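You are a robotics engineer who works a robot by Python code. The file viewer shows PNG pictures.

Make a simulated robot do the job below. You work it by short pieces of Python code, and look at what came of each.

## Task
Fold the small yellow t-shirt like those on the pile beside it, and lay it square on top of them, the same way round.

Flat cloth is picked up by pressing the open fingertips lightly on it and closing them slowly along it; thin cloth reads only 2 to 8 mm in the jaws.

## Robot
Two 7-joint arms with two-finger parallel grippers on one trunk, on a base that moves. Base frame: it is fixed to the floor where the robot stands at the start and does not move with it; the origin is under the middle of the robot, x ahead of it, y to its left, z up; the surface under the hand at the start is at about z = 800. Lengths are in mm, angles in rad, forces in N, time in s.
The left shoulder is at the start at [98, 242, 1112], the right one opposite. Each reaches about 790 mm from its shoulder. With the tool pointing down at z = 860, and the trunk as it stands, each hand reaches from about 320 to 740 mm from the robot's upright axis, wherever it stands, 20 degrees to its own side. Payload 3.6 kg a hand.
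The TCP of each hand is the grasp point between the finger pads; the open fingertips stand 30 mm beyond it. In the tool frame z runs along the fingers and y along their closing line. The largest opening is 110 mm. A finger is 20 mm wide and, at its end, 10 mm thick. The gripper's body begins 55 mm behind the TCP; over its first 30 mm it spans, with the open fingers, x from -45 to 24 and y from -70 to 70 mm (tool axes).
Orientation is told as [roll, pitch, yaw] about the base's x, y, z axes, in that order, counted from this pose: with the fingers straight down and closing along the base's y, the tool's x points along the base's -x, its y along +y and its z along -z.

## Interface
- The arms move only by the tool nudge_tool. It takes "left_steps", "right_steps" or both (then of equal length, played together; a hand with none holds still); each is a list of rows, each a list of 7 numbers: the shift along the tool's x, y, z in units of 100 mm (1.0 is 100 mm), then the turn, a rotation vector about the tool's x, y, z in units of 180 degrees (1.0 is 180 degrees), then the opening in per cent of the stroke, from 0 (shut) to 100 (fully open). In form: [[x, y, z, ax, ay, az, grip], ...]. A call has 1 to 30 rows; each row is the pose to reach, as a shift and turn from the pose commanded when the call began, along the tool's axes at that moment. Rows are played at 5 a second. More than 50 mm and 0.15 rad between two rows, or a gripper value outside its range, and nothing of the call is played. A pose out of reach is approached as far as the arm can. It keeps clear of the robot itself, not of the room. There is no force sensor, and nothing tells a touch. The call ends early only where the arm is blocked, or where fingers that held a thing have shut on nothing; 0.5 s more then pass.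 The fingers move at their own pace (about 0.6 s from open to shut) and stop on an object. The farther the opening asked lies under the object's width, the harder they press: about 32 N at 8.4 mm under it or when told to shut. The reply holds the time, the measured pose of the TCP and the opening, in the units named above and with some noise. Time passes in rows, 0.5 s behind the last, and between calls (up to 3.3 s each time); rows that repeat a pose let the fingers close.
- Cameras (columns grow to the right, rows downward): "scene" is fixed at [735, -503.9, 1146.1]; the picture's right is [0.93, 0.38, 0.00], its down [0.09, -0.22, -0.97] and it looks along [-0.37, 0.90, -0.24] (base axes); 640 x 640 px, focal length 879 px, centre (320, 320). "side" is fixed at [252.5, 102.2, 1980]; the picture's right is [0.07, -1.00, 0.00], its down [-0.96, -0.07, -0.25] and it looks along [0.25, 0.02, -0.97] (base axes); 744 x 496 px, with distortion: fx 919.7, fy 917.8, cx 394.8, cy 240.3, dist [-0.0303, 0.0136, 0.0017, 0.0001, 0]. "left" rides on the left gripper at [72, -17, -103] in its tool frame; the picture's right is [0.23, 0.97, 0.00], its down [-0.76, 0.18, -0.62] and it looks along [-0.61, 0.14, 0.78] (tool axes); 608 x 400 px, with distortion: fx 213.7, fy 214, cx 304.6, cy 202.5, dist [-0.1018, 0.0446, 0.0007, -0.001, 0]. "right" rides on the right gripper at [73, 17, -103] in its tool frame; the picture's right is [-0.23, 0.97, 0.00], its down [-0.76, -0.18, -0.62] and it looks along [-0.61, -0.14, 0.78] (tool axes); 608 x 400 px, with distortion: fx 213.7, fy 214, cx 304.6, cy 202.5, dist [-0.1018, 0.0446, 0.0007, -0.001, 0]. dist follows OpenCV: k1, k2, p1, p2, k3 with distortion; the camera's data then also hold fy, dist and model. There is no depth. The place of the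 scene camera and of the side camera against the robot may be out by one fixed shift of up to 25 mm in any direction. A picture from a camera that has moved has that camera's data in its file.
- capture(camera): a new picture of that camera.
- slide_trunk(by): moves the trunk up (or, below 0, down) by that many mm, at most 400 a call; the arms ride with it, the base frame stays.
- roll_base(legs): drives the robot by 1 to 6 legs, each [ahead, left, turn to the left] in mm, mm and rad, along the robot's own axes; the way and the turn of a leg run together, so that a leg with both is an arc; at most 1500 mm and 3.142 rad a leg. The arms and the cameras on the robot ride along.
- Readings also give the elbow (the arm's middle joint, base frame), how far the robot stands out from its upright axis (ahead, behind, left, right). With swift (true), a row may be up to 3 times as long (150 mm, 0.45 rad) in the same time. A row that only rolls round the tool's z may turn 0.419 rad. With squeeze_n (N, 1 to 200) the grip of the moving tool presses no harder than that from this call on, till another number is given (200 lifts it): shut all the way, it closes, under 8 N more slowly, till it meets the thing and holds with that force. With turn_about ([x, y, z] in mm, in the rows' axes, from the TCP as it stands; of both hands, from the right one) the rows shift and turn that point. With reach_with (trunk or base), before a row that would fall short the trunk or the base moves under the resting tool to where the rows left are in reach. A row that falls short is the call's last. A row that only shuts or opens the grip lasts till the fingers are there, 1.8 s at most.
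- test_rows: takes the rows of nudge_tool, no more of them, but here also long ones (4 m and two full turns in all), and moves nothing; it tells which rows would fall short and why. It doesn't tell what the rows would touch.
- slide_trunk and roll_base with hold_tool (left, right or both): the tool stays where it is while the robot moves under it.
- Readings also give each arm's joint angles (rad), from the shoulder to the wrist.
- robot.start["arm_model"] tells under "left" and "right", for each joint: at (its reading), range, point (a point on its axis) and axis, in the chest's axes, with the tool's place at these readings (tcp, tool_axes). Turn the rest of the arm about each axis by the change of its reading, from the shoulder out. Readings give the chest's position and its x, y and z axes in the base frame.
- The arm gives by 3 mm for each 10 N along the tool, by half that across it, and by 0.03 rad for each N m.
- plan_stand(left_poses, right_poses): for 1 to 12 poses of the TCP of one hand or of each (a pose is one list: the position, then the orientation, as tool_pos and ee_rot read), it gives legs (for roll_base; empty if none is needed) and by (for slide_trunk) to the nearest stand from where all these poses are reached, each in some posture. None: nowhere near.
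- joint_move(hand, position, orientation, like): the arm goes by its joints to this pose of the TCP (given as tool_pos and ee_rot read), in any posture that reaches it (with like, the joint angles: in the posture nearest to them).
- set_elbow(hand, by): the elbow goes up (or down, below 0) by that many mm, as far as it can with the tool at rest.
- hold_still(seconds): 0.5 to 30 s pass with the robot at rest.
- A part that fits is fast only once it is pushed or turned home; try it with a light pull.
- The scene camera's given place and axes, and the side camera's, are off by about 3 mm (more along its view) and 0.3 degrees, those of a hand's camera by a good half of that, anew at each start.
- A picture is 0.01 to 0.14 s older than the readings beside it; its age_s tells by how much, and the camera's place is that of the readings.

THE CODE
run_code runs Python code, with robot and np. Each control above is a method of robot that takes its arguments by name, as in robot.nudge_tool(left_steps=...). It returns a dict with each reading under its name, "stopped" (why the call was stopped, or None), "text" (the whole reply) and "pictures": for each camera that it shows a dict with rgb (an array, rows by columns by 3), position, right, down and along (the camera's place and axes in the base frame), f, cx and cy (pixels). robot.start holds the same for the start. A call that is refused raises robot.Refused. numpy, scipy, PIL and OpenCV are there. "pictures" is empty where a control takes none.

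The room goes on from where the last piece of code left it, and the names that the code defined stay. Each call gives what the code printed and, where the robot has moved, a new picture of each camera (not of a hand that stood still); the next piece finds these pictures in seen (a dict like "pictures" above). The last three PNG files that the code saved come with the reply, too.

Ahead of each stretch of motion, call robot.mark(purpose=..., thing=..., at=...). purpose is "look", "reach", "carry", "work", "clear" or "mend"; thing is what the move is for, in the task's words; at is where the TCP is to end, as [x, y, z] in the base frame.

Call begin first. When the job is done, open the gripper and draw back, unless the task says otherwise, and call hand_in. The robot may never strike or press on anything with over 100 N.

Request:
begin()

```text
The code runs in /workdir/runs/start0.
time: 0.0
left_tool_pos: [430.8, 314.9, 1110.8]
left_ee_rot: [-0.003, -0.003, 0.002]
left_grip_width: 110.0
left_joint angles: [2.482, 1.1, -1.782, 1.936, 2.861, -2.316, 1.717]
left_elbow: [231.0, 506.9, 1213.0]
right_tool_pos: [465.1, -99.0, 1072.4]
right_ee_rot: [-0.009, -0.004, 0.001]
right_grip_width: 110.0
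right_joint angles: [2.33, 0.489, -1.756, 1.791, -1.703, 1.89, -2.498]
right_elbow: [348.9, -362.9, 1256.0]
trunk travel left (down, up): [-229.0, 534.0]
robot x, y, heading: [-0.8, 0.2, 0.001]
stands out: [520.0, 270.0, 580.0, 430.0]
chest position: [79.2, 0.2, 1115.8]
chest axes: [[0.9758, 0.0, -0.2188], [0.0, 1.0, -0.0001], [0.2188, 0.0001, 0.9758]]
at 0 s; pictures: scene, right, left, side
```

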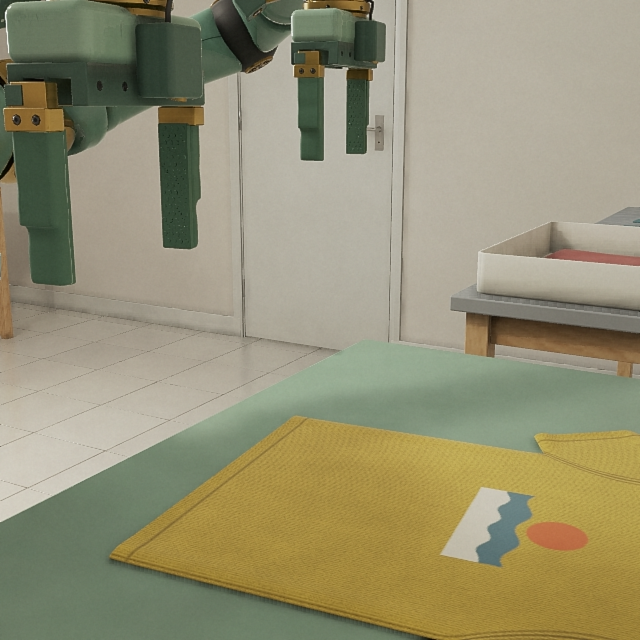

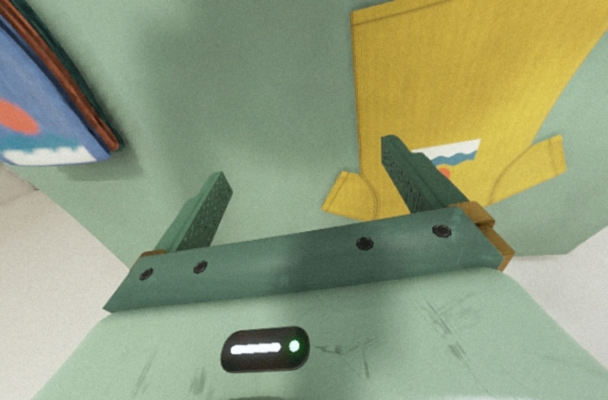

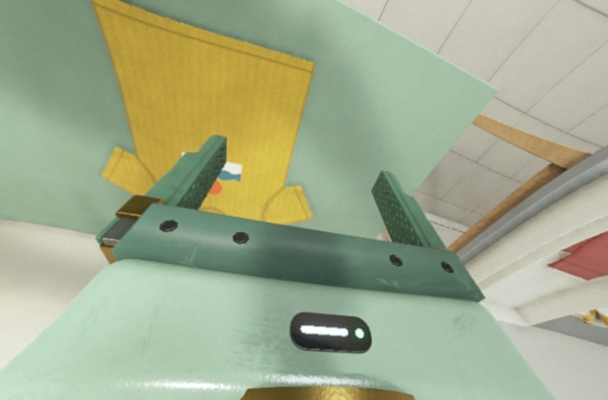

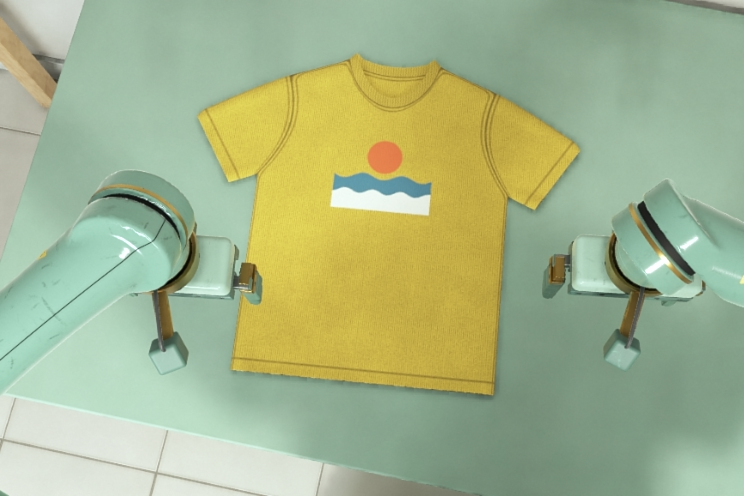

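```python
import cv2, os, json
from PIL import Image
print(os.getcwd())
S=robot.start
print(S.keys())
for k,p in S['pictures'].items():
    print(k,{a:b for a,b in p.items() if a!='rgb'})
print(S['arm_model'])
def save(name,img,scale=1,box=None):
    im=Image.fromarray(img)
    if box: im=im.crop(box)
    if scale!=1: im=im.resize((int(im.width*scale),int(im.height*scale)),Image.LANCZOS)
    im.save(name)
save('r0.png',S['pictures']['right']['rgb'],5,(0,0,200,220))
save('s0.png',S['pictures']['side']['rgb'],2)
```

```text
/workdir/runs/start0
dict_keys(['stopped', 'text', 'time', 'left_tool_pos', 'left_ee_rot', 'left_grip_width', 'left_joint angles', 'left_elbow', 'right_tool_pos', 'right_ee_rot', 'right_grip_width', 'right_joint angles', 'right_elbow', 'trunk travel left (down, up)', 'robot x, y, heading', 'stands out', 'chest position', 'chest axes', 'pictures', 'arm_model'])
scene {'position': array([ 735. , -503.9, 1146.1]), 'right': array([0.925 , 0.3799, 0.    ]), 'down': array([ 0.0897, -0.2185, -0.9717]), 'along': array([-0.3691,  0.8989, -0.2362]), 'f': 879.2, 'cx': 320.0, 'cy': 320.0, 'age_s': 0.037}
right {'position': array([ 393. ,  -81.7, 1175. ]), 'right': array([ 0.2256,  0.9742, -0.0067]), 'down': array([ 0.7593, -0.1715,  0.6277]), 'along': array([ 0.6104, -0.1467, -0.7785]), 'f': 213.7, 'cx': 304.6, 'cy': 202.5, 'fy': 214.0, 'dist': array([-0.1018,  0.0446,  0.0007, -0.001 ,  0.    ]), 'model': 'radial', 'age_s': 0.026}
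left {'position': array([ 357.7,  298.7, 1214.7]), 'right': array([-0.2296,  0.9733, -0.0036]), 'down': array([0.7586, 0.1813, 0.6259]), 'along': array([ 0.6098,  0.141 , -0.7799]), 'f': 213.7, 'cx': 304.6, 'cy': 202.5, 'fy': 214.0, 'dist': array([-0.1018,  0.0446,  0.0007, -0.001 ,  0.    ]), 'model': 'radial', 'age_s': 0.03}
side {'position': array([ 252.5,  102.2, 1980. ]), 'right': array([ 0.0675, -0.9977,  0.    ]), 'down': array([-0.965 , -0.0653, -0.2539]), 'along': array([ 0.2533,  0.0171, -0.9672]), 'f': 919.7, 'cx': 394.8, 'cy': 240.3, 'fy': 917.8, 'dist': array([-0.0303,  0.0136,  0.0017,  0.0001,  0.    ]), 'model': 'radial', 'age_s': 0.021}
{'left': {'at': [2.48116, 1.09973, -1.78233, 1.93592, 2.86129, -2.31675, 1.71688], 'range': [[-1.15192, 2.96706], [-0.40143, 2.56563], [-2.56563, 2.56563], [0.03491, 2.51327], [-2.86234, 2.86234], [-2.86234, 2.86234], [-3.00197, 3.00197]], 'point': [[19.3, 173.6, 0.2], [19.3, 241.6, 0.2], [45.3, 325.0, 33.8], [126.5, 506.6, 128.4], [192.5, 458.8, 180.4], [301.1, 315.3, 257.7], [313.3, 315.1, 204.0]], 'axis': [[0.0, -1.0, -0.0001], [-0.7901, -0.0001, 0.613], [-0.2782, -0.891, -0.3587], [0.6578, 0.0954, -0.7472], [-0.5545, 0.7327, -0.3946], [-0.9468, 0.1257, 0.2963], [-0.2228, 0.0033, 0.9749]], 'slides': [False, False, False, False, False, False, False], 'tcp': [343.4, 314.7, 72.4], 'tool_axes': [[-0.9749, -0.0024, -0.2228], [-0.0016, 1.0, -0.0038], [0.2228, -0.0033, -0.9749]]}, 'right': {'at': [2.33071, 0.48904, -1.75632, 1.79071, -1.70431, 1.88984, -2.49687], 'range': [[-1.15192, 2.96706], [-0.40143, 2.56563], [-2.56563, 2.56563], [0.03491, 2.51327], [-2.86234, 2.86234], [-2.86234, 2.86234], [-3.00197, 3.00197]], 'point': [[19.3, -173.8, 0.1], [19.3, -241.8, 0.1], [79.2, -285.8, 57.1], [232.3, -363.1, 195.4], [282.1, -283.5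, 218.2], [343.0, -97.6, 227.5], [355.2, -98.1, 173.9]], 'axis': [[0.0, -1.0, -0.0001], [0.6893, 0.0001, -0.7244], [0.6395, -0.4699, 0.6085], [-0.6147, 0.1628, 0.7718], [0.311, 0.9492, 0.0475], [-0.3957, 0.6871, -0.6094], [0.2227, -0.0084, -0.9749]], 'slides': [False, False, False, False, False, False, False], 'tcp': [385.3, -99.2, 42.3], 'tool_axes': [[-0.9749, -0.0015, -0.2227], [0.0004, 1.0, -0.0085], [0.2227, -0.0084, -0.9749]]}}
at 0 s; pictures: r0.png, s0.png
```

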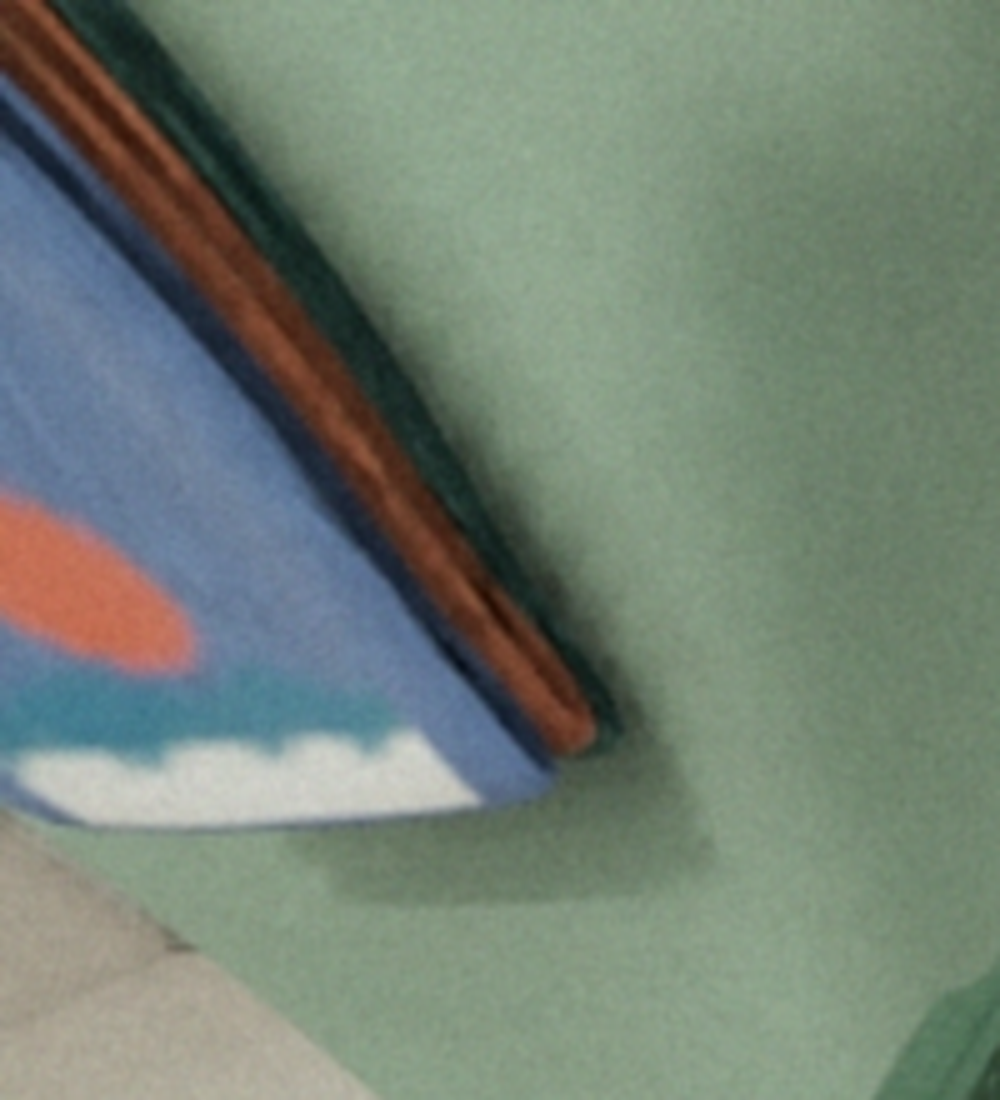

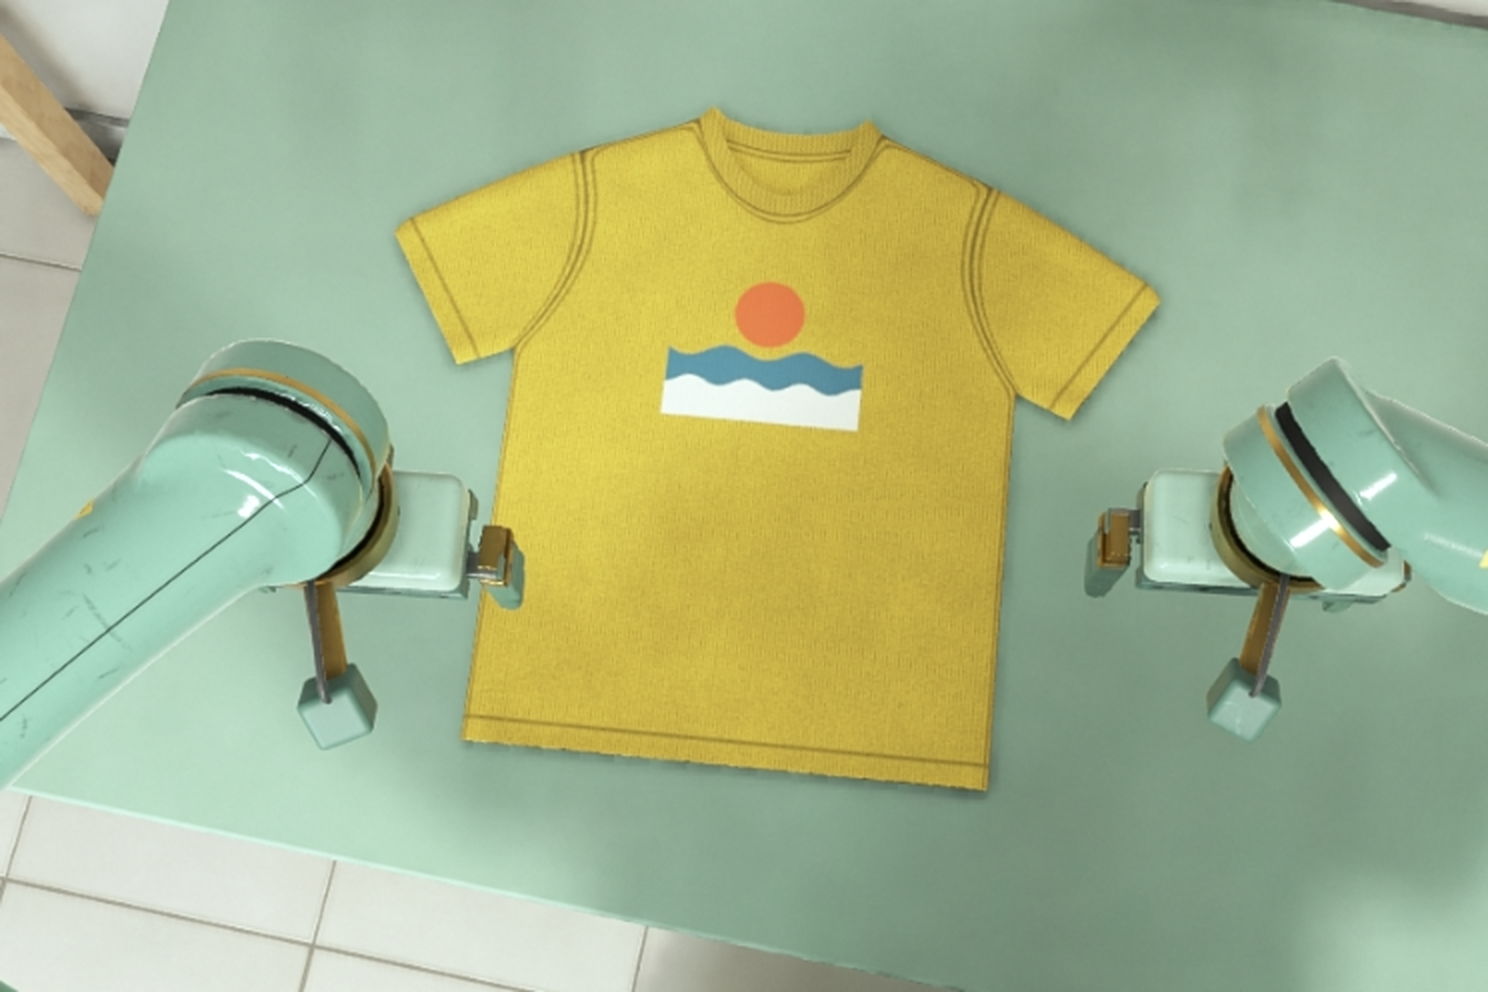

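```python
def K(p):
    return np.array([[p['f'],0,p['cx']],[0,p.get('fy',p['f']),p['cy']],[0,0,1.]])
def Rm(p):
    return np.array([p['right'],p['down'],p['along']],float)
def proj(p,P):
    P=np.atleast_2d(np.asarray(P,float))
    c=(P-p['position'])@Rm(p).T
    x=c[:,0]/c[:,2]; y=c[:,1]/c[:,2]
    d=p.get('dist',np.zeros(5)); r2=x*x+y*y
    k=1+d[0]*r2+d[1]*r2**2+d[4]*r2**3
    xd=x*k+2*d[2]*x*y+d[3]*(r2+2*x*x); yd=y*k+d[2]*(r2+2*y*y)+2*d[3]*x*y
    u=p['f']*xd+p['cx']; v=p.get('fy',p['f'])*yd+p['cy']
    u[c[:,2]<=1]=-1e4
    return np.stack([u,v],1)
def ray(p,uv):
    uv=np.atleast_2d(np.asarray(uv,float))
    n=cv2.undistortPointsIter(uv.reshape(-1,1,2),K(p),np.array(p.get('dist',np.zeros(5)),float),None,None,(3,100,1e-9)).reshape(-1,2)
    d=np.c_[n,np.ones(len(n))]@np.linalg.inv(Rm(p)).T
    return d/np.linalg.norm(d,axis=1,keepdims=True)
def unp(p,uv,z=800):
    d=ray(p,uv); t=(z-p['position'][2])/d[:,2]
    return p['position']+d*t[:,None]
def ortho(p,x0,x1,y0,y1,z=800,s=1.0,grid=50):
    xs=np.arange(x1,x0,-1/s); ys=np.arange(y1,y0,-1/s)
    X,Y=np.meshgrid(xs,ys,indexing='ij')
    uv=proj(p,np.c_[X.ravel(),Y.ravel(),np.full(X.size,z)]).reshape(X.shape+(2,)).astype(np.float32)
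    im=cv2.remap(p['rgb'],uv[...,0],uv[...,1],cv2.INTER_CUBIC)
    if grid:
        ov=im.copy()
        for x in range(int(np.ceil(x0/grid))*grid,int(x1)+1,grid):
            r=int(round((x1-x)*s)); cv2.line(ov,(0,r),(im.shape[1],r),(255,255,255),1)
        for y in range(int(np.ceil(y0/grid))*grid,int(y1)+1,grid):
            c=int(round((y1-y)*s)); cv2.line(ov,(c,0),(c,im.shape[0]),(255,255,255),1)
        im=cv2.addWeighted(ov,0.3,im,0.7,0)
        for x in range(int(np.ceil(x0/grid))*grid,int(x1)+1,grid):
            r=int(round((x1-x)*s)); cv2.putText(im,str(x),(2,r-2),0,0.4,(255,0,0),1,cv2.LINE_AA)
        for y in range(int(np.ceil(y0/grid))*grid,int(y1)+1,grid):
            c=int(round((y1-y)*s)); cv2.putText(im,str(y),(c+2,12),0,0.4,(255,0,0),1,cv2.LINE_AA)
    return im
def tri(ps,uvs):
    A=np.zeros((3,3));b=np.zeros(3)
    for p,uv in zip(ps,uvs):
        d=ray(p,uv)[0]; M=np.eye(3)-np.outer(d,d); A+=M; b+=M@p['position']
    X=np.linalg.solve(A,b)
    return X,[np.round(proj(p,X)[0]-uv,1) for p,uv in zip(ps,uvs)]
P0=S['pictures']
save('o_side.png',ortho(P0['side'],200,950,-400,620,800,1.3))
save('o_right.png',ortho(P0['right'],200,1000,-900,400,800,1.1))
save('o_left.png',ortho(P0['left'],200,950,-400,700,800,1.1))
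```

```text
at 0 s; pictures: o_side.png, o_right.png, o_left.png
```

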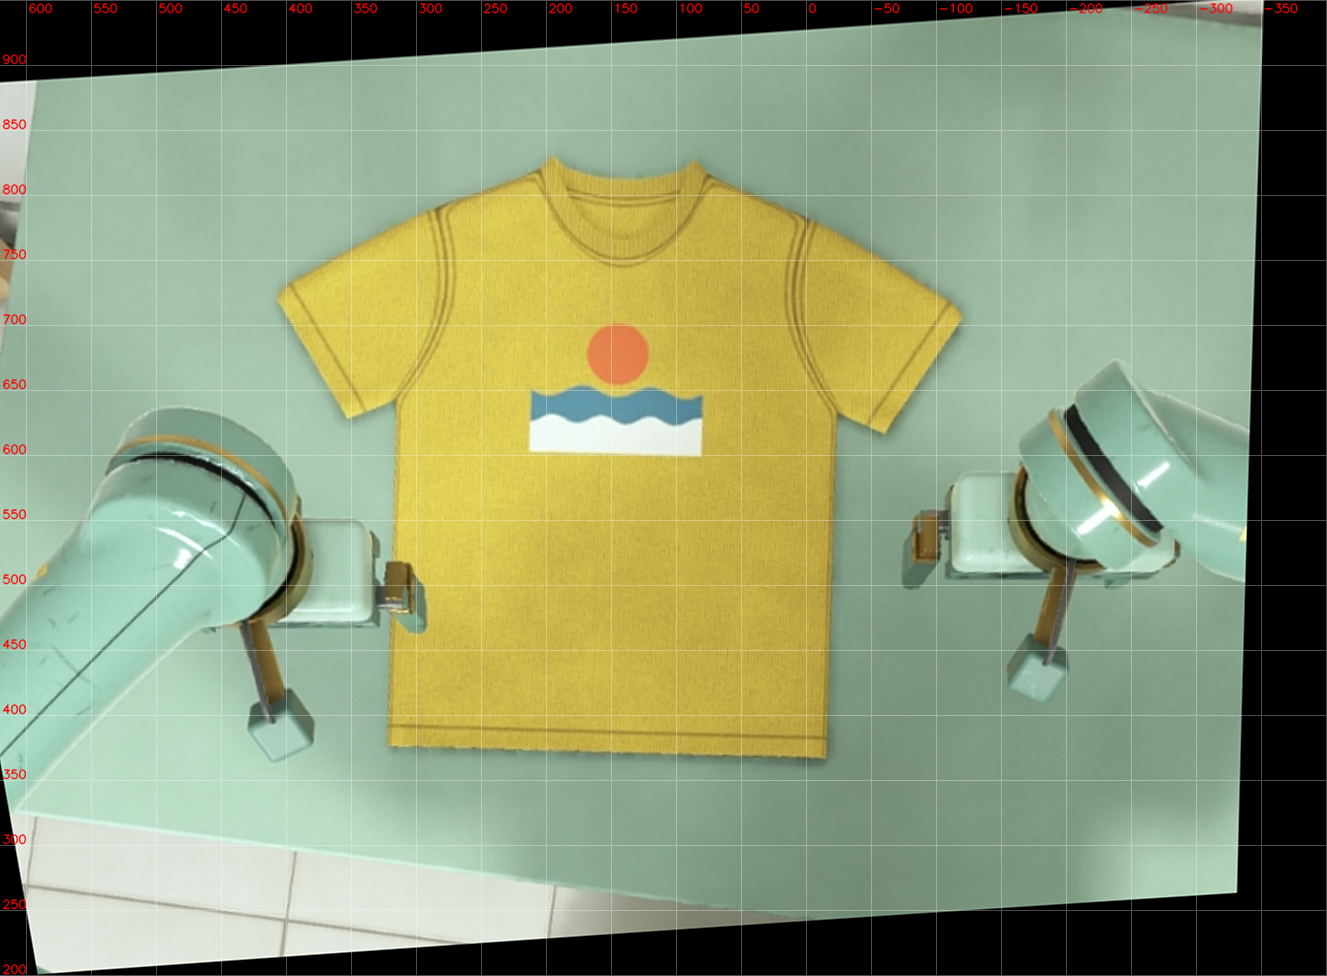

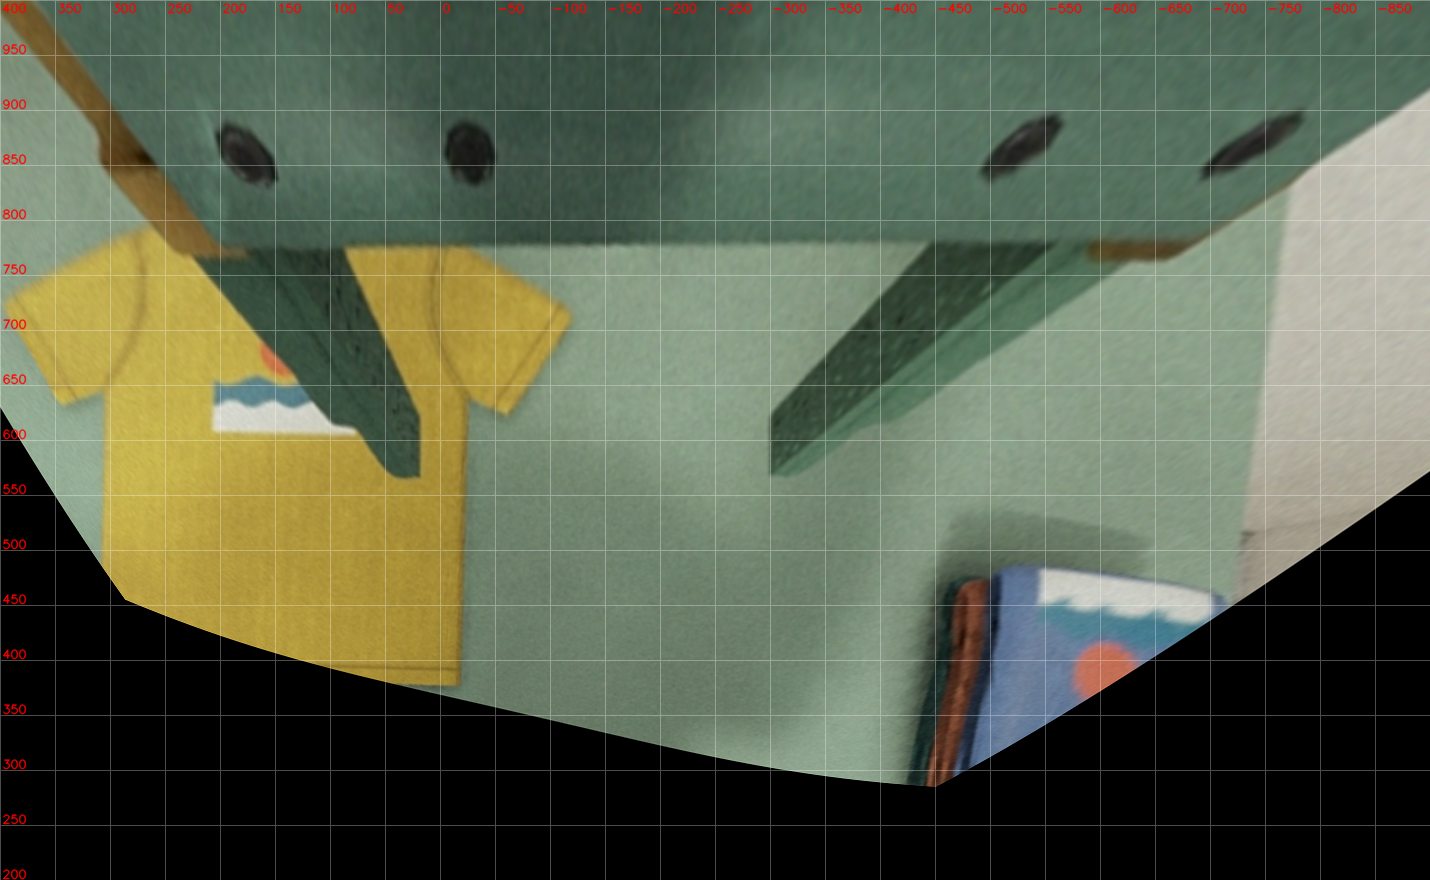

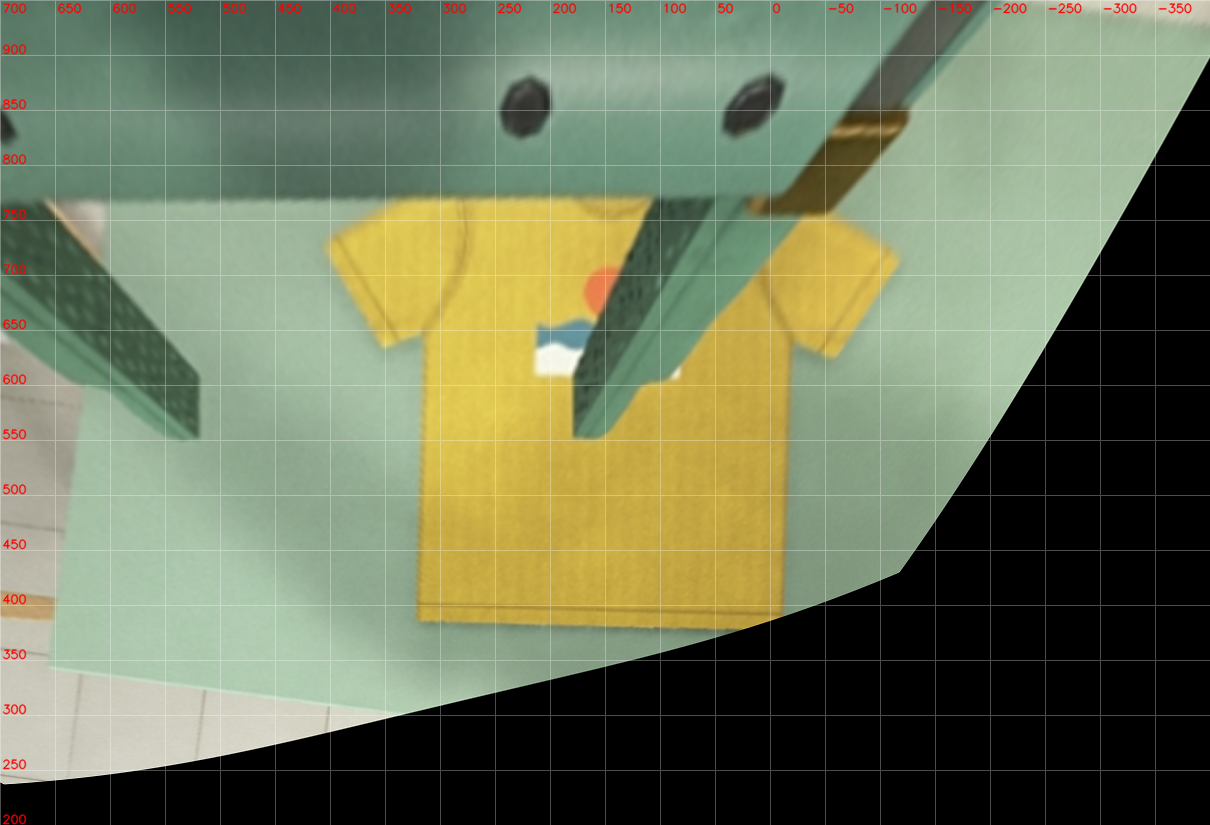

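```python
save('z1.png',P0['scene']['rgb'],4,(90,400,400,640))
save('z2.png',P0['scene']['rgb'],5,(420,400,640,640))
save('z3.png',P0['side']['rgb'],6,(320,40,470,130))
```

```text
at 0 s; pictures: z1.png, z2.png, z3.png
```

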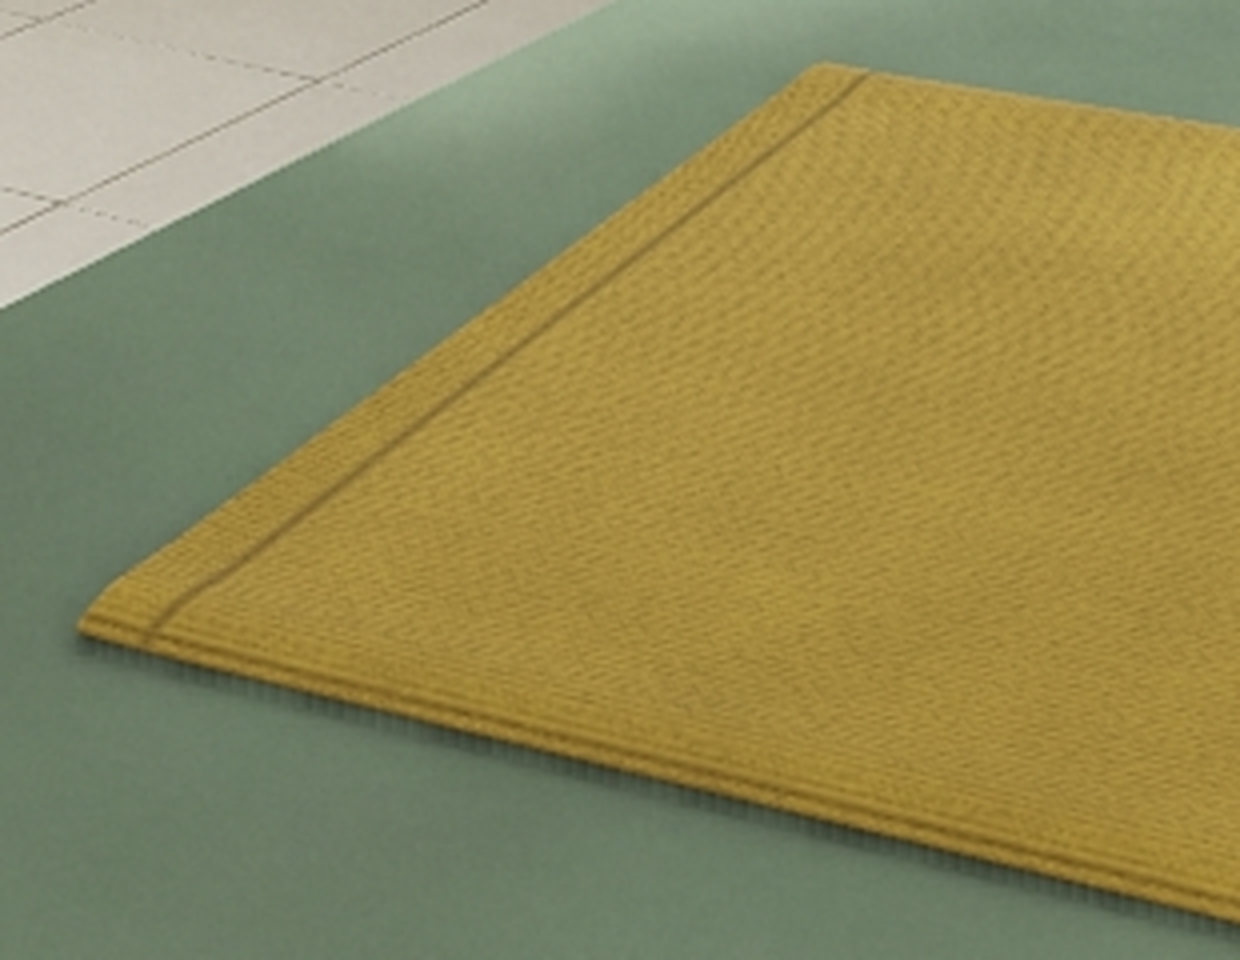

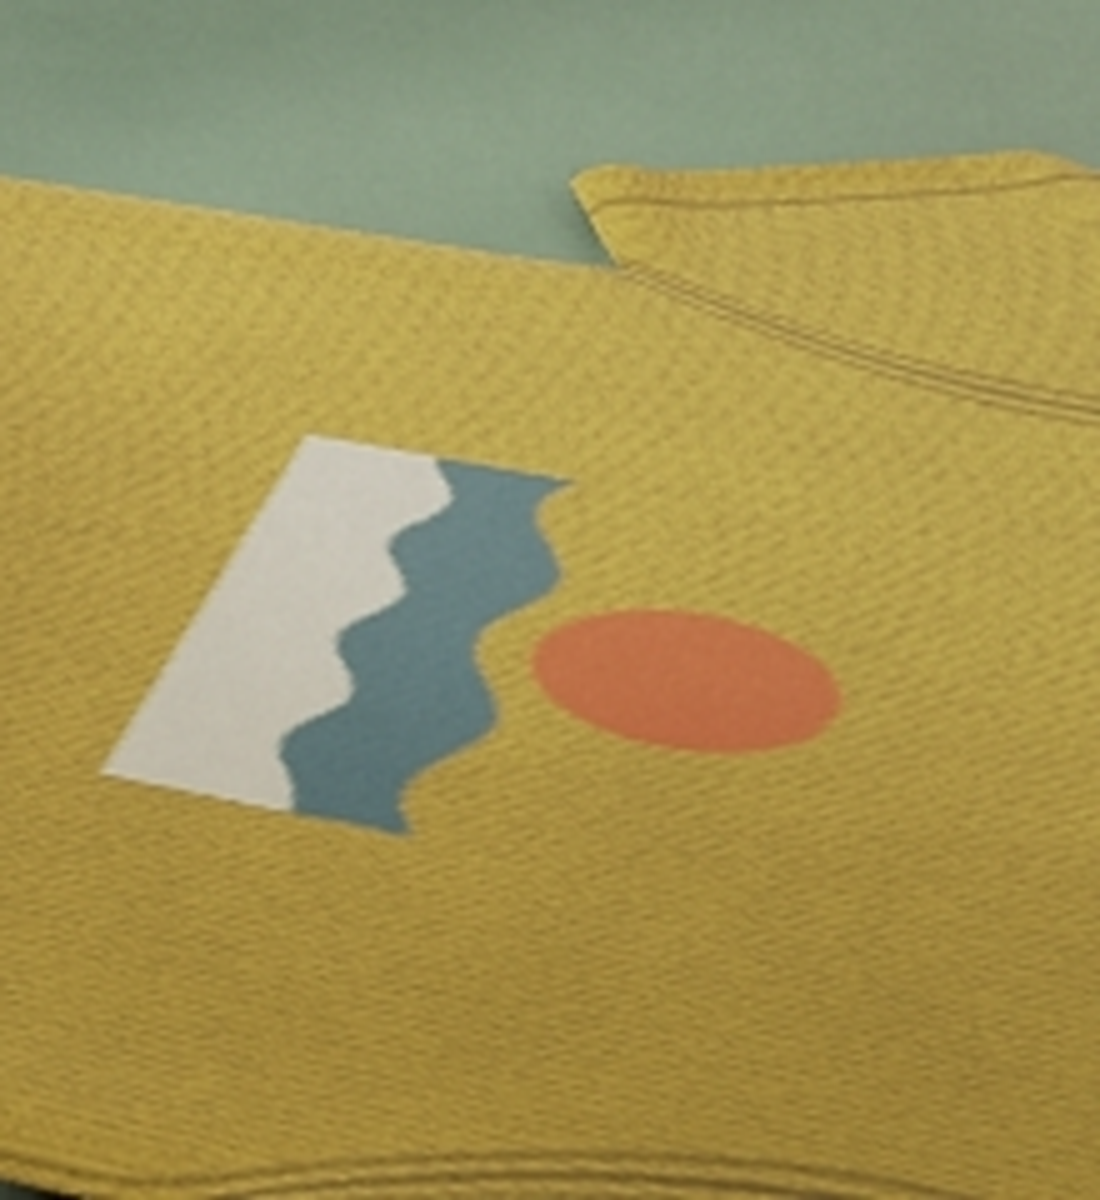

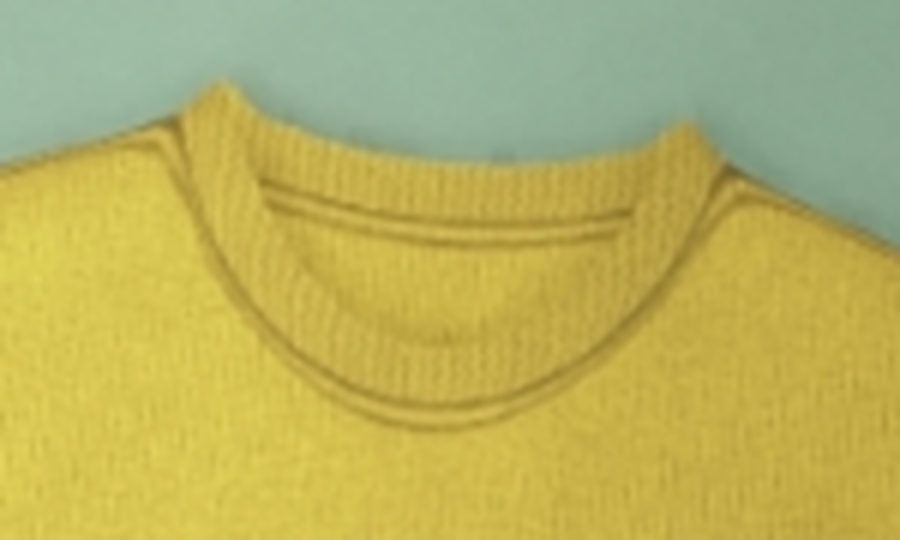

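```python
def zoom(name,img,box,scale,step=10):
    x0,y0,x1,y1=box
    im=cv2.resize(img[y0:y1,x0:x1],None,fx=scale,fy=scale,interpolation=cv2.INTER_CUBIC)
    for u in range((x0//step+1)*step,x1,step):
        c=int((u-x0+0.5)*scale); cv2.line(im,(c,0),(c,8),(255,0,0),1)
        if u%(2*step)==0: cv2.putText(im,str(u),(c-12,20),0,0.4,(255,0,0),1,cv2.LINE_AA)
    for v in range((y0//step+1)*step,y1,step):
        r=int((v-y0+0.5)*scale); cv2.line(im,(0,r),(8,r),(255,0,0),1)
        if v%(2*step)==0: cv2.putText(im,str(v),(10,r+4),0,0.4,(255,0,0),1,cv2.LINE_AA)
    Image.fromarray(im).save(name)
zoom('z1.png',P0['right']['rgb'],(310,0,580,230),5)
zoom('z2.png',P0['left']['rgb'],(85,0,325,230),5)
zoom('z3.png',P0['side']['rgb'],(190,40,590,405),3)
```

```text
at 0 s; pictures: z1.png, z2.png, z3.png
```

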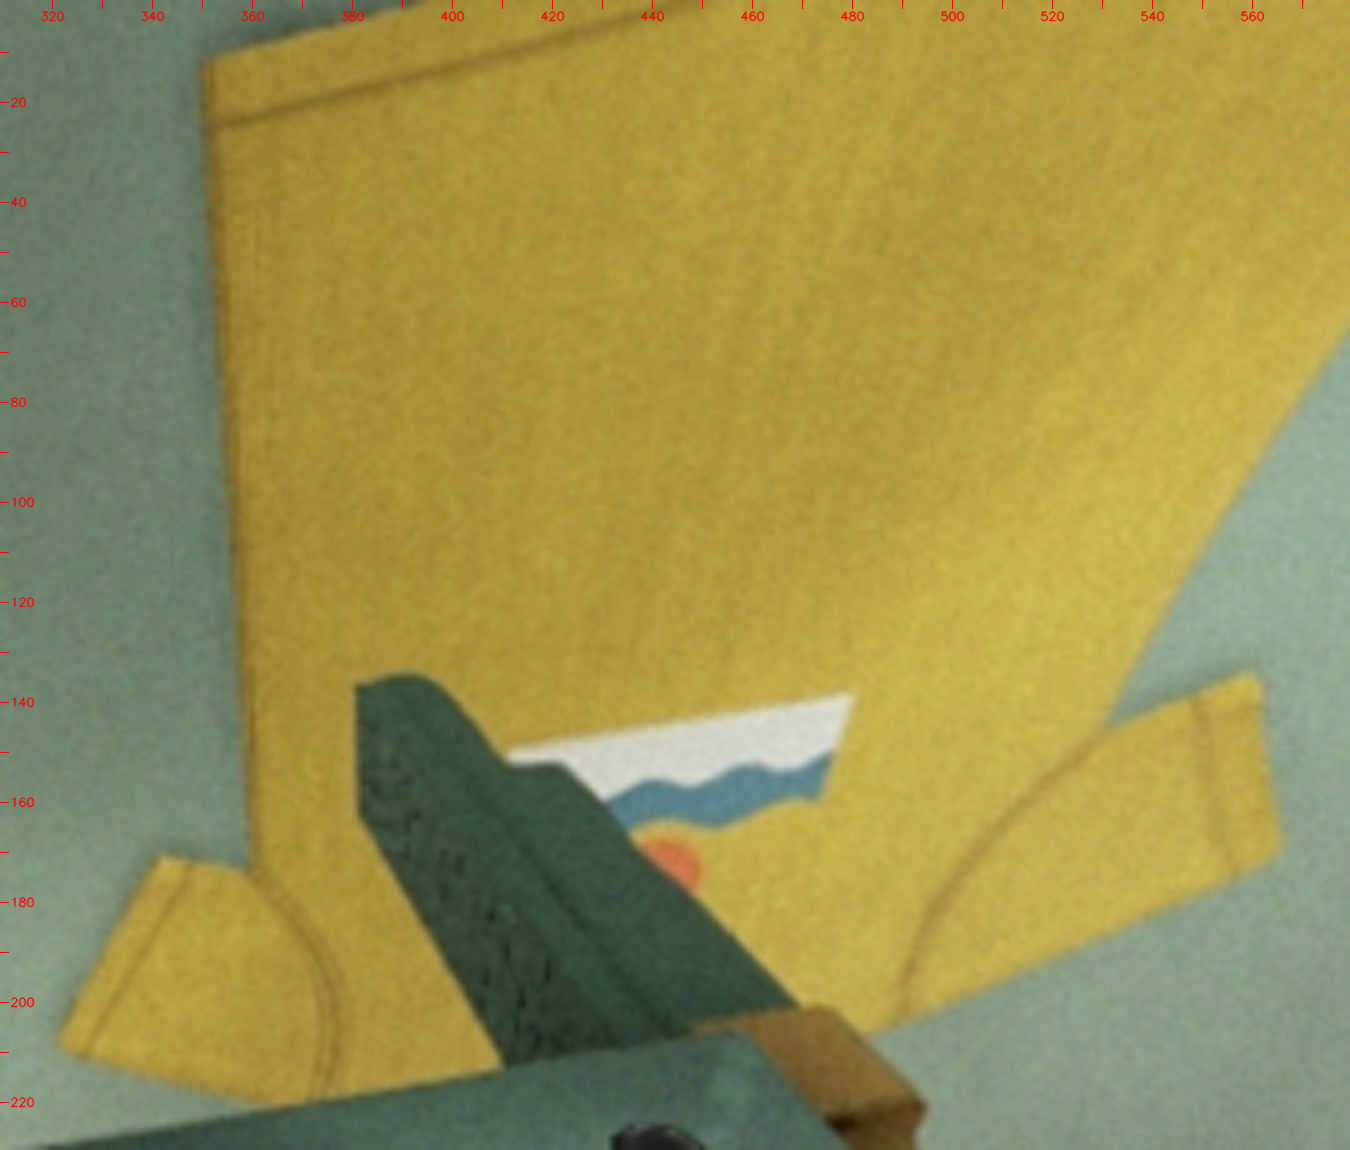

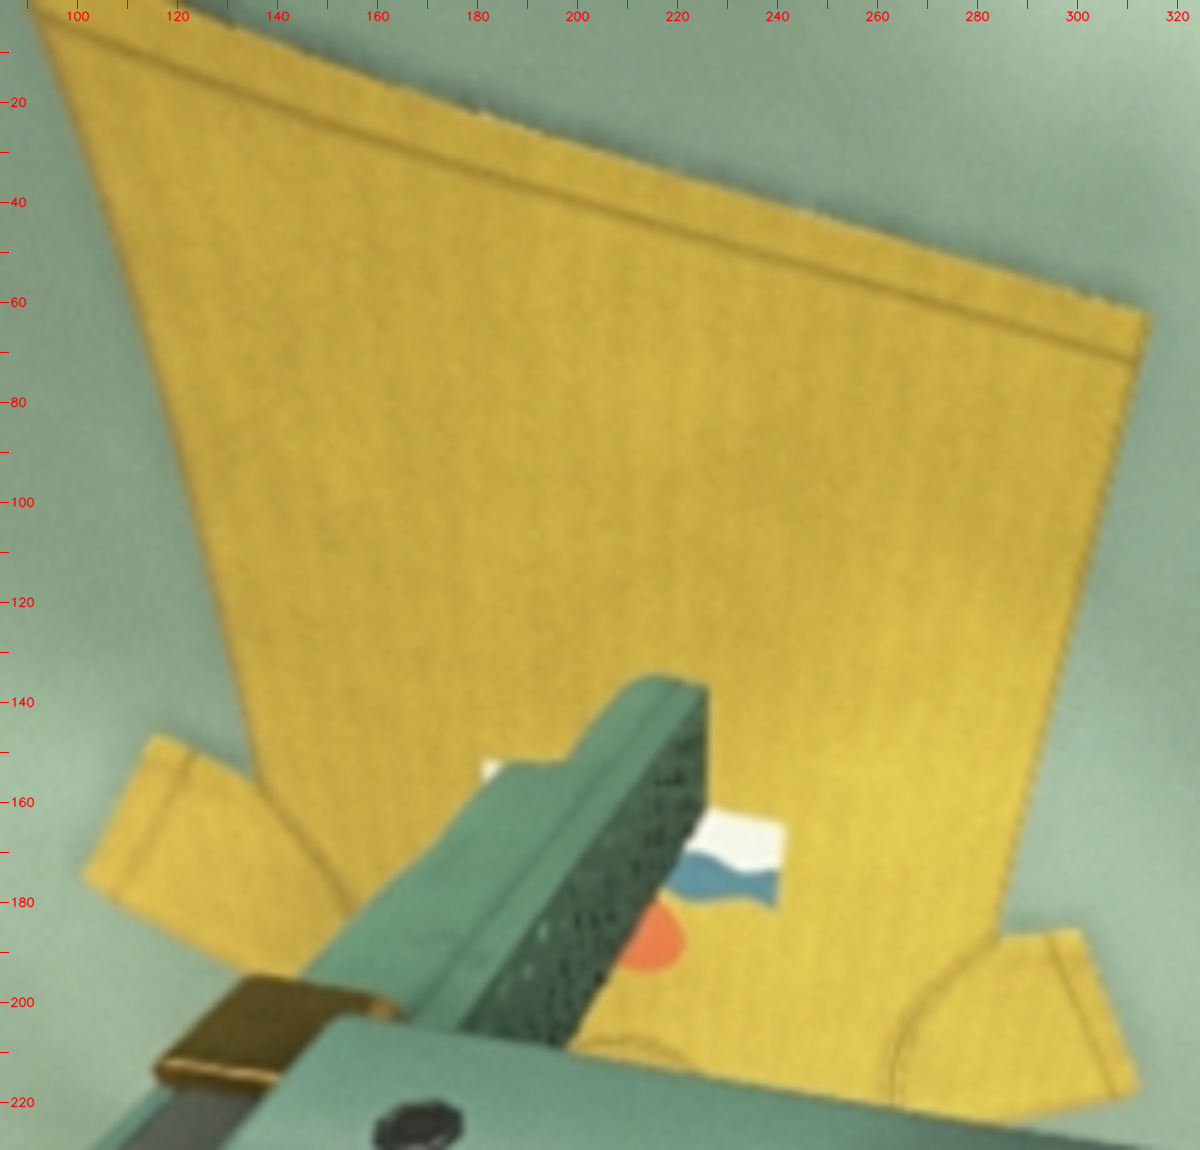

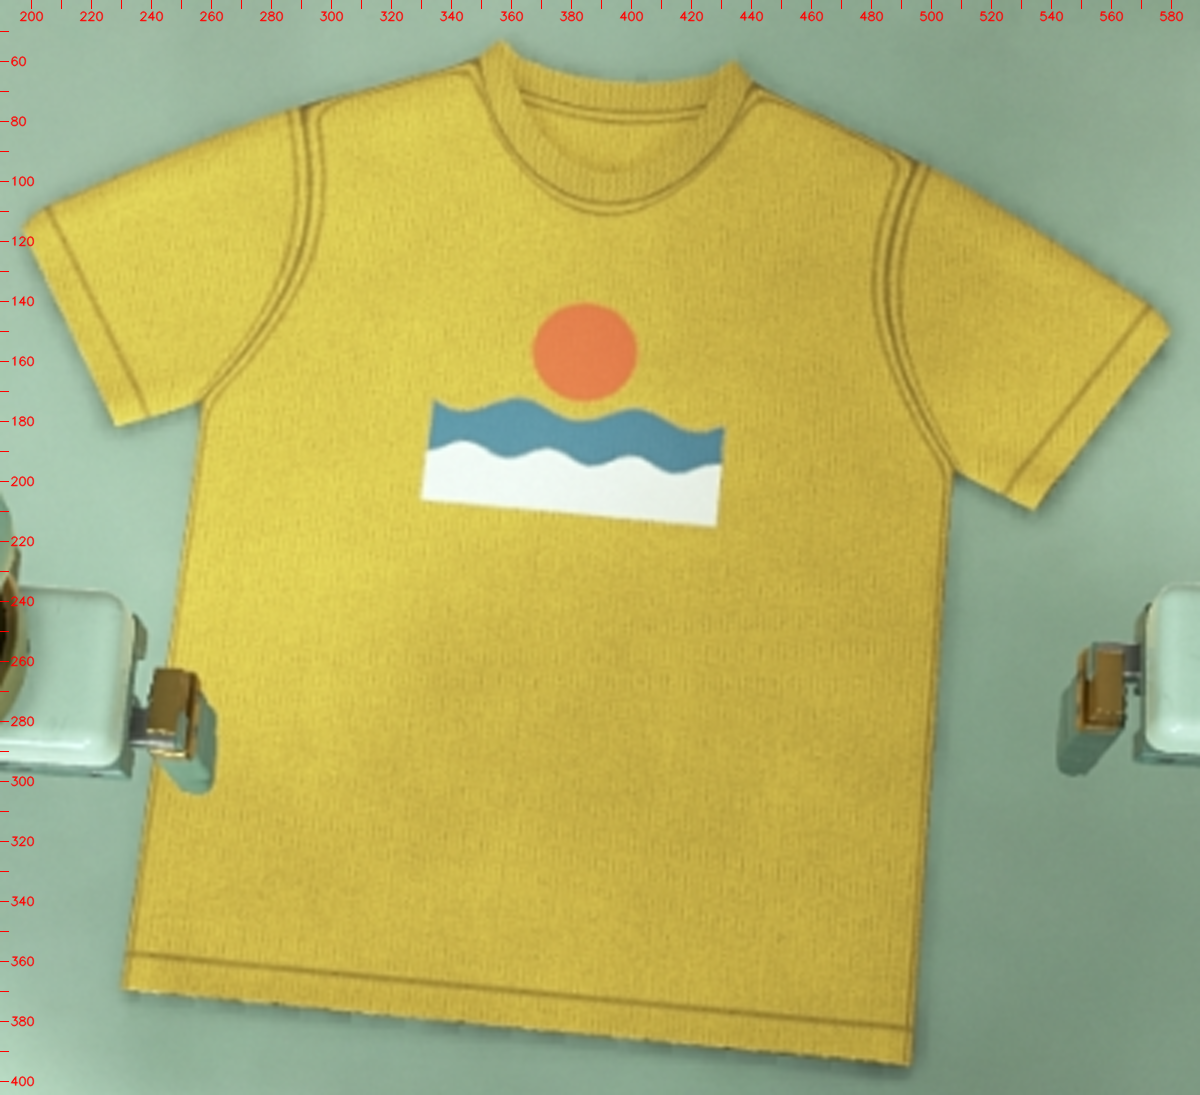

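```python
def zp(box,scale,x,y): return (box[0]+x/scale-0.5, box[1]+y/scale-0.5)
R_=lambda x,y: zp((310,0),5,x,y); L_=lambda x,y: zp((85,0),5,x,y); Sd=lambda x,y: zp((190,40),3,x,y)
Sc1=lambda x,y: zp((90,400),4,x,y); Sc2=lambda x,y: zp((420,400),5,x,y)
obs={
 'printBL':{'right':R_(855,692),'left':L_(786,824),'side':Sd(421,499),'scene':Sc2(307,434)},
 'printBR':{'right':R_(505,750),'left':L_(483,759),'side':Sd(716,527),'scene':Sc2(100,772)},
 'printTL':{'right':R_(820,803),'left':L_(777,910),'side':Sd(434,399),'scene':Sc2(575,482)},
 'printTR':{'side':Sd(725,427),'scene':Sc2(412,835)},
 'hemR':{'right':R_(201,62),'side':Sd(911,1066),'scene':Sc1(76,630)},
 'hemL':{'left':L_(1151,314),'side':Sd(122,989),'scene':Sc1(815,64)},
 'pitR':{'right':R_(250,873),'left':L_(258,778),'side':Sd(954,470)},
 'pitL':{'right':R_(1106,730),'left':L_(998,936),'side':Sd(201,403)},
 'cuffRlo':{'right':R_(161,853),'left':L_(153,732),'side':Sd(1034,511)},
 'cuffLlo':{'right':R_(1257,671),'left':L_(1081,928),'side':Sd(116,427),'scene':Sc2(570,182)},
 'cuffRhi':{'right':R_(55,1046),'left':L_(81,877),'side':Sd(1172,330)},
 'cuffLhi':{'right':R_(1283,853),'left':L_(1139,1090),'side':Sd(20,232)},
}
for k,o in obs.items():
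    if 'right' in o and 'left' in o:
        X,e=tri([P0['right'],P0['left']],[o['right'],o['left']]); print(k,'hands',X.round(1),e)
    if 'side' in o and 'scene' in o:
        X,e=tri([P0['side'],P0['scene']],[o['side'],o['scene']]); print(k,'fixed',X.round(1),e)
from scipy.optimize import least_squares
from scipy.spatial.transform import Rotation as Rot
def adj(p,dp,dr):
    q=dict(p); q['position']=p['position']+dp; Rr=Rot.from_rotvec(dr).as_matrix()
    for a in('right','down','along'): q[a]=Rr@p[a]
    return q
names=list(obs); cams=['right','left','side','scene']
def unpack(v):
    sh=v[:3]; cs={}
    for i,c in enumerate(cams):
        d=v[3+6*i:9+6*i]; cs[c]=adj(P0[c],d[:3]+(sh if i>1 else 0),d[3:])
    return sh,cs,v[27],v[28:].reshape(-1,3)
def res(v):
    sh,cs,zt,X=unpack(v); r=list(sh/15)
    for i,c in enumerate(cams):
        d=v[3+6*i:9+6*i]; r+=list(d[:3]/(2.5 if i<2 else 2.0))+list(d[3:]/(0.005 if i<2 else 0.004))
    for n,x in zip(names,X):
        r.append((x[2]-zt+(0 if n.startswith('print') else 2))/1.0)
        for c,uv in obs[n].items(): r+=list((proj(cs[c],x)[0]-uv)/(0.6 if n.startswith('print') else 1.0))
    return np.array(r)
v0=np.r_[np.zeros(27),800,np.array([unp(P0['side'],obs[n]['side'])[0] for n in names]).ravel()]
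sol=least_squares(res,v0); sh,cs,zt,X=unpack(sol.x)
print(sh,zt,sol.cost); print(sol.x[3:27].reshape(4,6).round(4))
for n,x in zip(names,X): print(n,x.round(1))
```

```text
printBL hands [612.5 213.  793.1] [array([0.1, 0.4]), array([ 0.1, -0.4])]
printBL fixed [595.3 210.6 823. ] [array([0.3, 1. ]), array([ 1.5, -0.4])]
printBR hands [609.8  79.  792.3] [array([0.1, 0.4]), array([ 0. , -0.4])]
printBR fixed [591.9  81.1 822.2] [array([0.2, 0.6]), array([ 1.1, -0.3])]
printTL hands [660.  211.4 793.6] [array([0. , 0.2]), array([ 0. , -0.2])]
printTL fixed [641.8 208.9 822.9] [array([0.2, 1. ]), array([ 1.5, -0.4])]
printTR fixed [638.4  79.9 822.3] [array([0.1, 0.5]), array([ 0.9, -0.2])]
hemR fixed [364.4 -13.8 820.3] [array([0.4, 0.5]), array([ 1.1, -0.2])]
hemL fixed [371.1 315.8 823. ] [array([1.2, 2.7]), array([ 3.4, -0.7])]
pitR hands [642.8 -24.8 793.3] [array([-0.1, -0.3]), array([-0. ,  0.3])]
pitL hands [652.  316.1 791.3] [array([0.1, 0.4]), array([ 0.1, -0.3])]
cuffRlo hands [624.  -60.3 798.5] [array([0.1, 0.5]), array([ 0. , -0.5])]
cuffLlo hands [637.1 353.6 793.4] [array([0. , 0.3]), array([ 0. , -0.2])]
cuffLlo fixed [618.9 347.6 824.4] [array([0.2, 1. ]), array([ 1.4, -0.4])]
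cuffRhi hands [ 715.1 -121.   797.2] [array([-0. , -0.1]), array([-0. ,  0.1])]
cuffLhi hands [729.2 406.2 794.5] [array([0.2, 0.8]), array([ 0.1, -0.6])]
[  9.52555455  -0.11403493 -17.05569481] 801.6850507043811 12.98999450850041
[[-6.1600e-02  2.5521e+00  8.7630e-01  3.4000e-03  4.0000e-04  2.0000e-04]
 [-2.0310e-01 -2.5490e+00 -4.0250e-01 -4.0000e-04  1.1000e-03  2.7000e-03]
 [-1.3470e-01 -2.7900e-02  6.0050e-01 -5.0000e-04 -1.0000e-03  2.8000e-03]
 [ 3.0410e-01  2.5800e-02 -9.0370e-01 -3.3000e-03 -2.2000e-03 -5.8000e-03]]
printBL [608.3 212.  801.1]
printBR [604.9  81.1 801.3]
printTL [655.1 210.4 801. ]
printTR [651.5  80.3 801.4]
hemR [377.  -13.5 799.9]
hemL [383.7 318.  799.9]
pitR [638.9 -21.8 799.7]
pitL [646.7 313.6 799.6]
cuffRlo [622.4 -58.  800.1]
cuffLlo [632.5 350.9 800.5]
cuffRhi [ 711.9 -117.4  800. ]
cuffLhi [723.1 404.3 799.8]
at 0 s; pictures: none, as the robot has not moved
```

```python
R0=np.diag([-1.,1,-1])
def rpy2R(r): return Rot.from_euler('xyz',r).as_matrix()@R0
def R2rpy(R): return Rot.from_matrix(R@R0).as_euler('xyz')
def finger_pts(pos,R,w):
    out=[]
    for s in(-1,1):
        q=np.array([[-10,s*w/2,30],[10,s*w/2,30],[10,s*(w/2+10),30],[-10,s*(w/2+10),30]],float)
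        out.append(np.asarray(pos)+q@R.T)
    return out
def zoom2(name,p,box,scale,polys=(),cam=None,step=10,ret=False):
    x0,y0,x1,y1=box
    im=cv2.resize(p['rgb'][y0:y1,x0:x1],None,fx=scale,fy=scale,interpolation=cv2.INTER_CUBIC)
    for poly in polys:
        uv=proj(cam or p,poly); q=((uv-[x0,y0]+0.5)*scale).astype(np.int32)
        cv2.polylines(im,[q],True,(255,0,0),1,cv2.LINE_AA)
    if ret: return im
    Image.fromarray(im).save(name)
fp=[]
for h in('left','right'):
    fp+=finger_pts(S[h+'_tool_pos'],rpy2R(S[h+'_ee_rot']),110)
zoom2('z1.png',P0['scene'],(10,200,220,320),6,fp,cs['scene'])
zoom2('z2.png',P0['scene'],(280,100,400,190),8,fp,cs['scene'])
a=zoom2('',P0['side'],(225,250,285,320),10,fp,cs['side'],ret=True); b=zoom2('',P0['side'],(525,245,585,315),10,fp,cs['side'],ret=True)
save('z3.png',np.hstack([a,b]))
```

```text
at 0 s; pictures: z1.png, z2.png, z3.png
```

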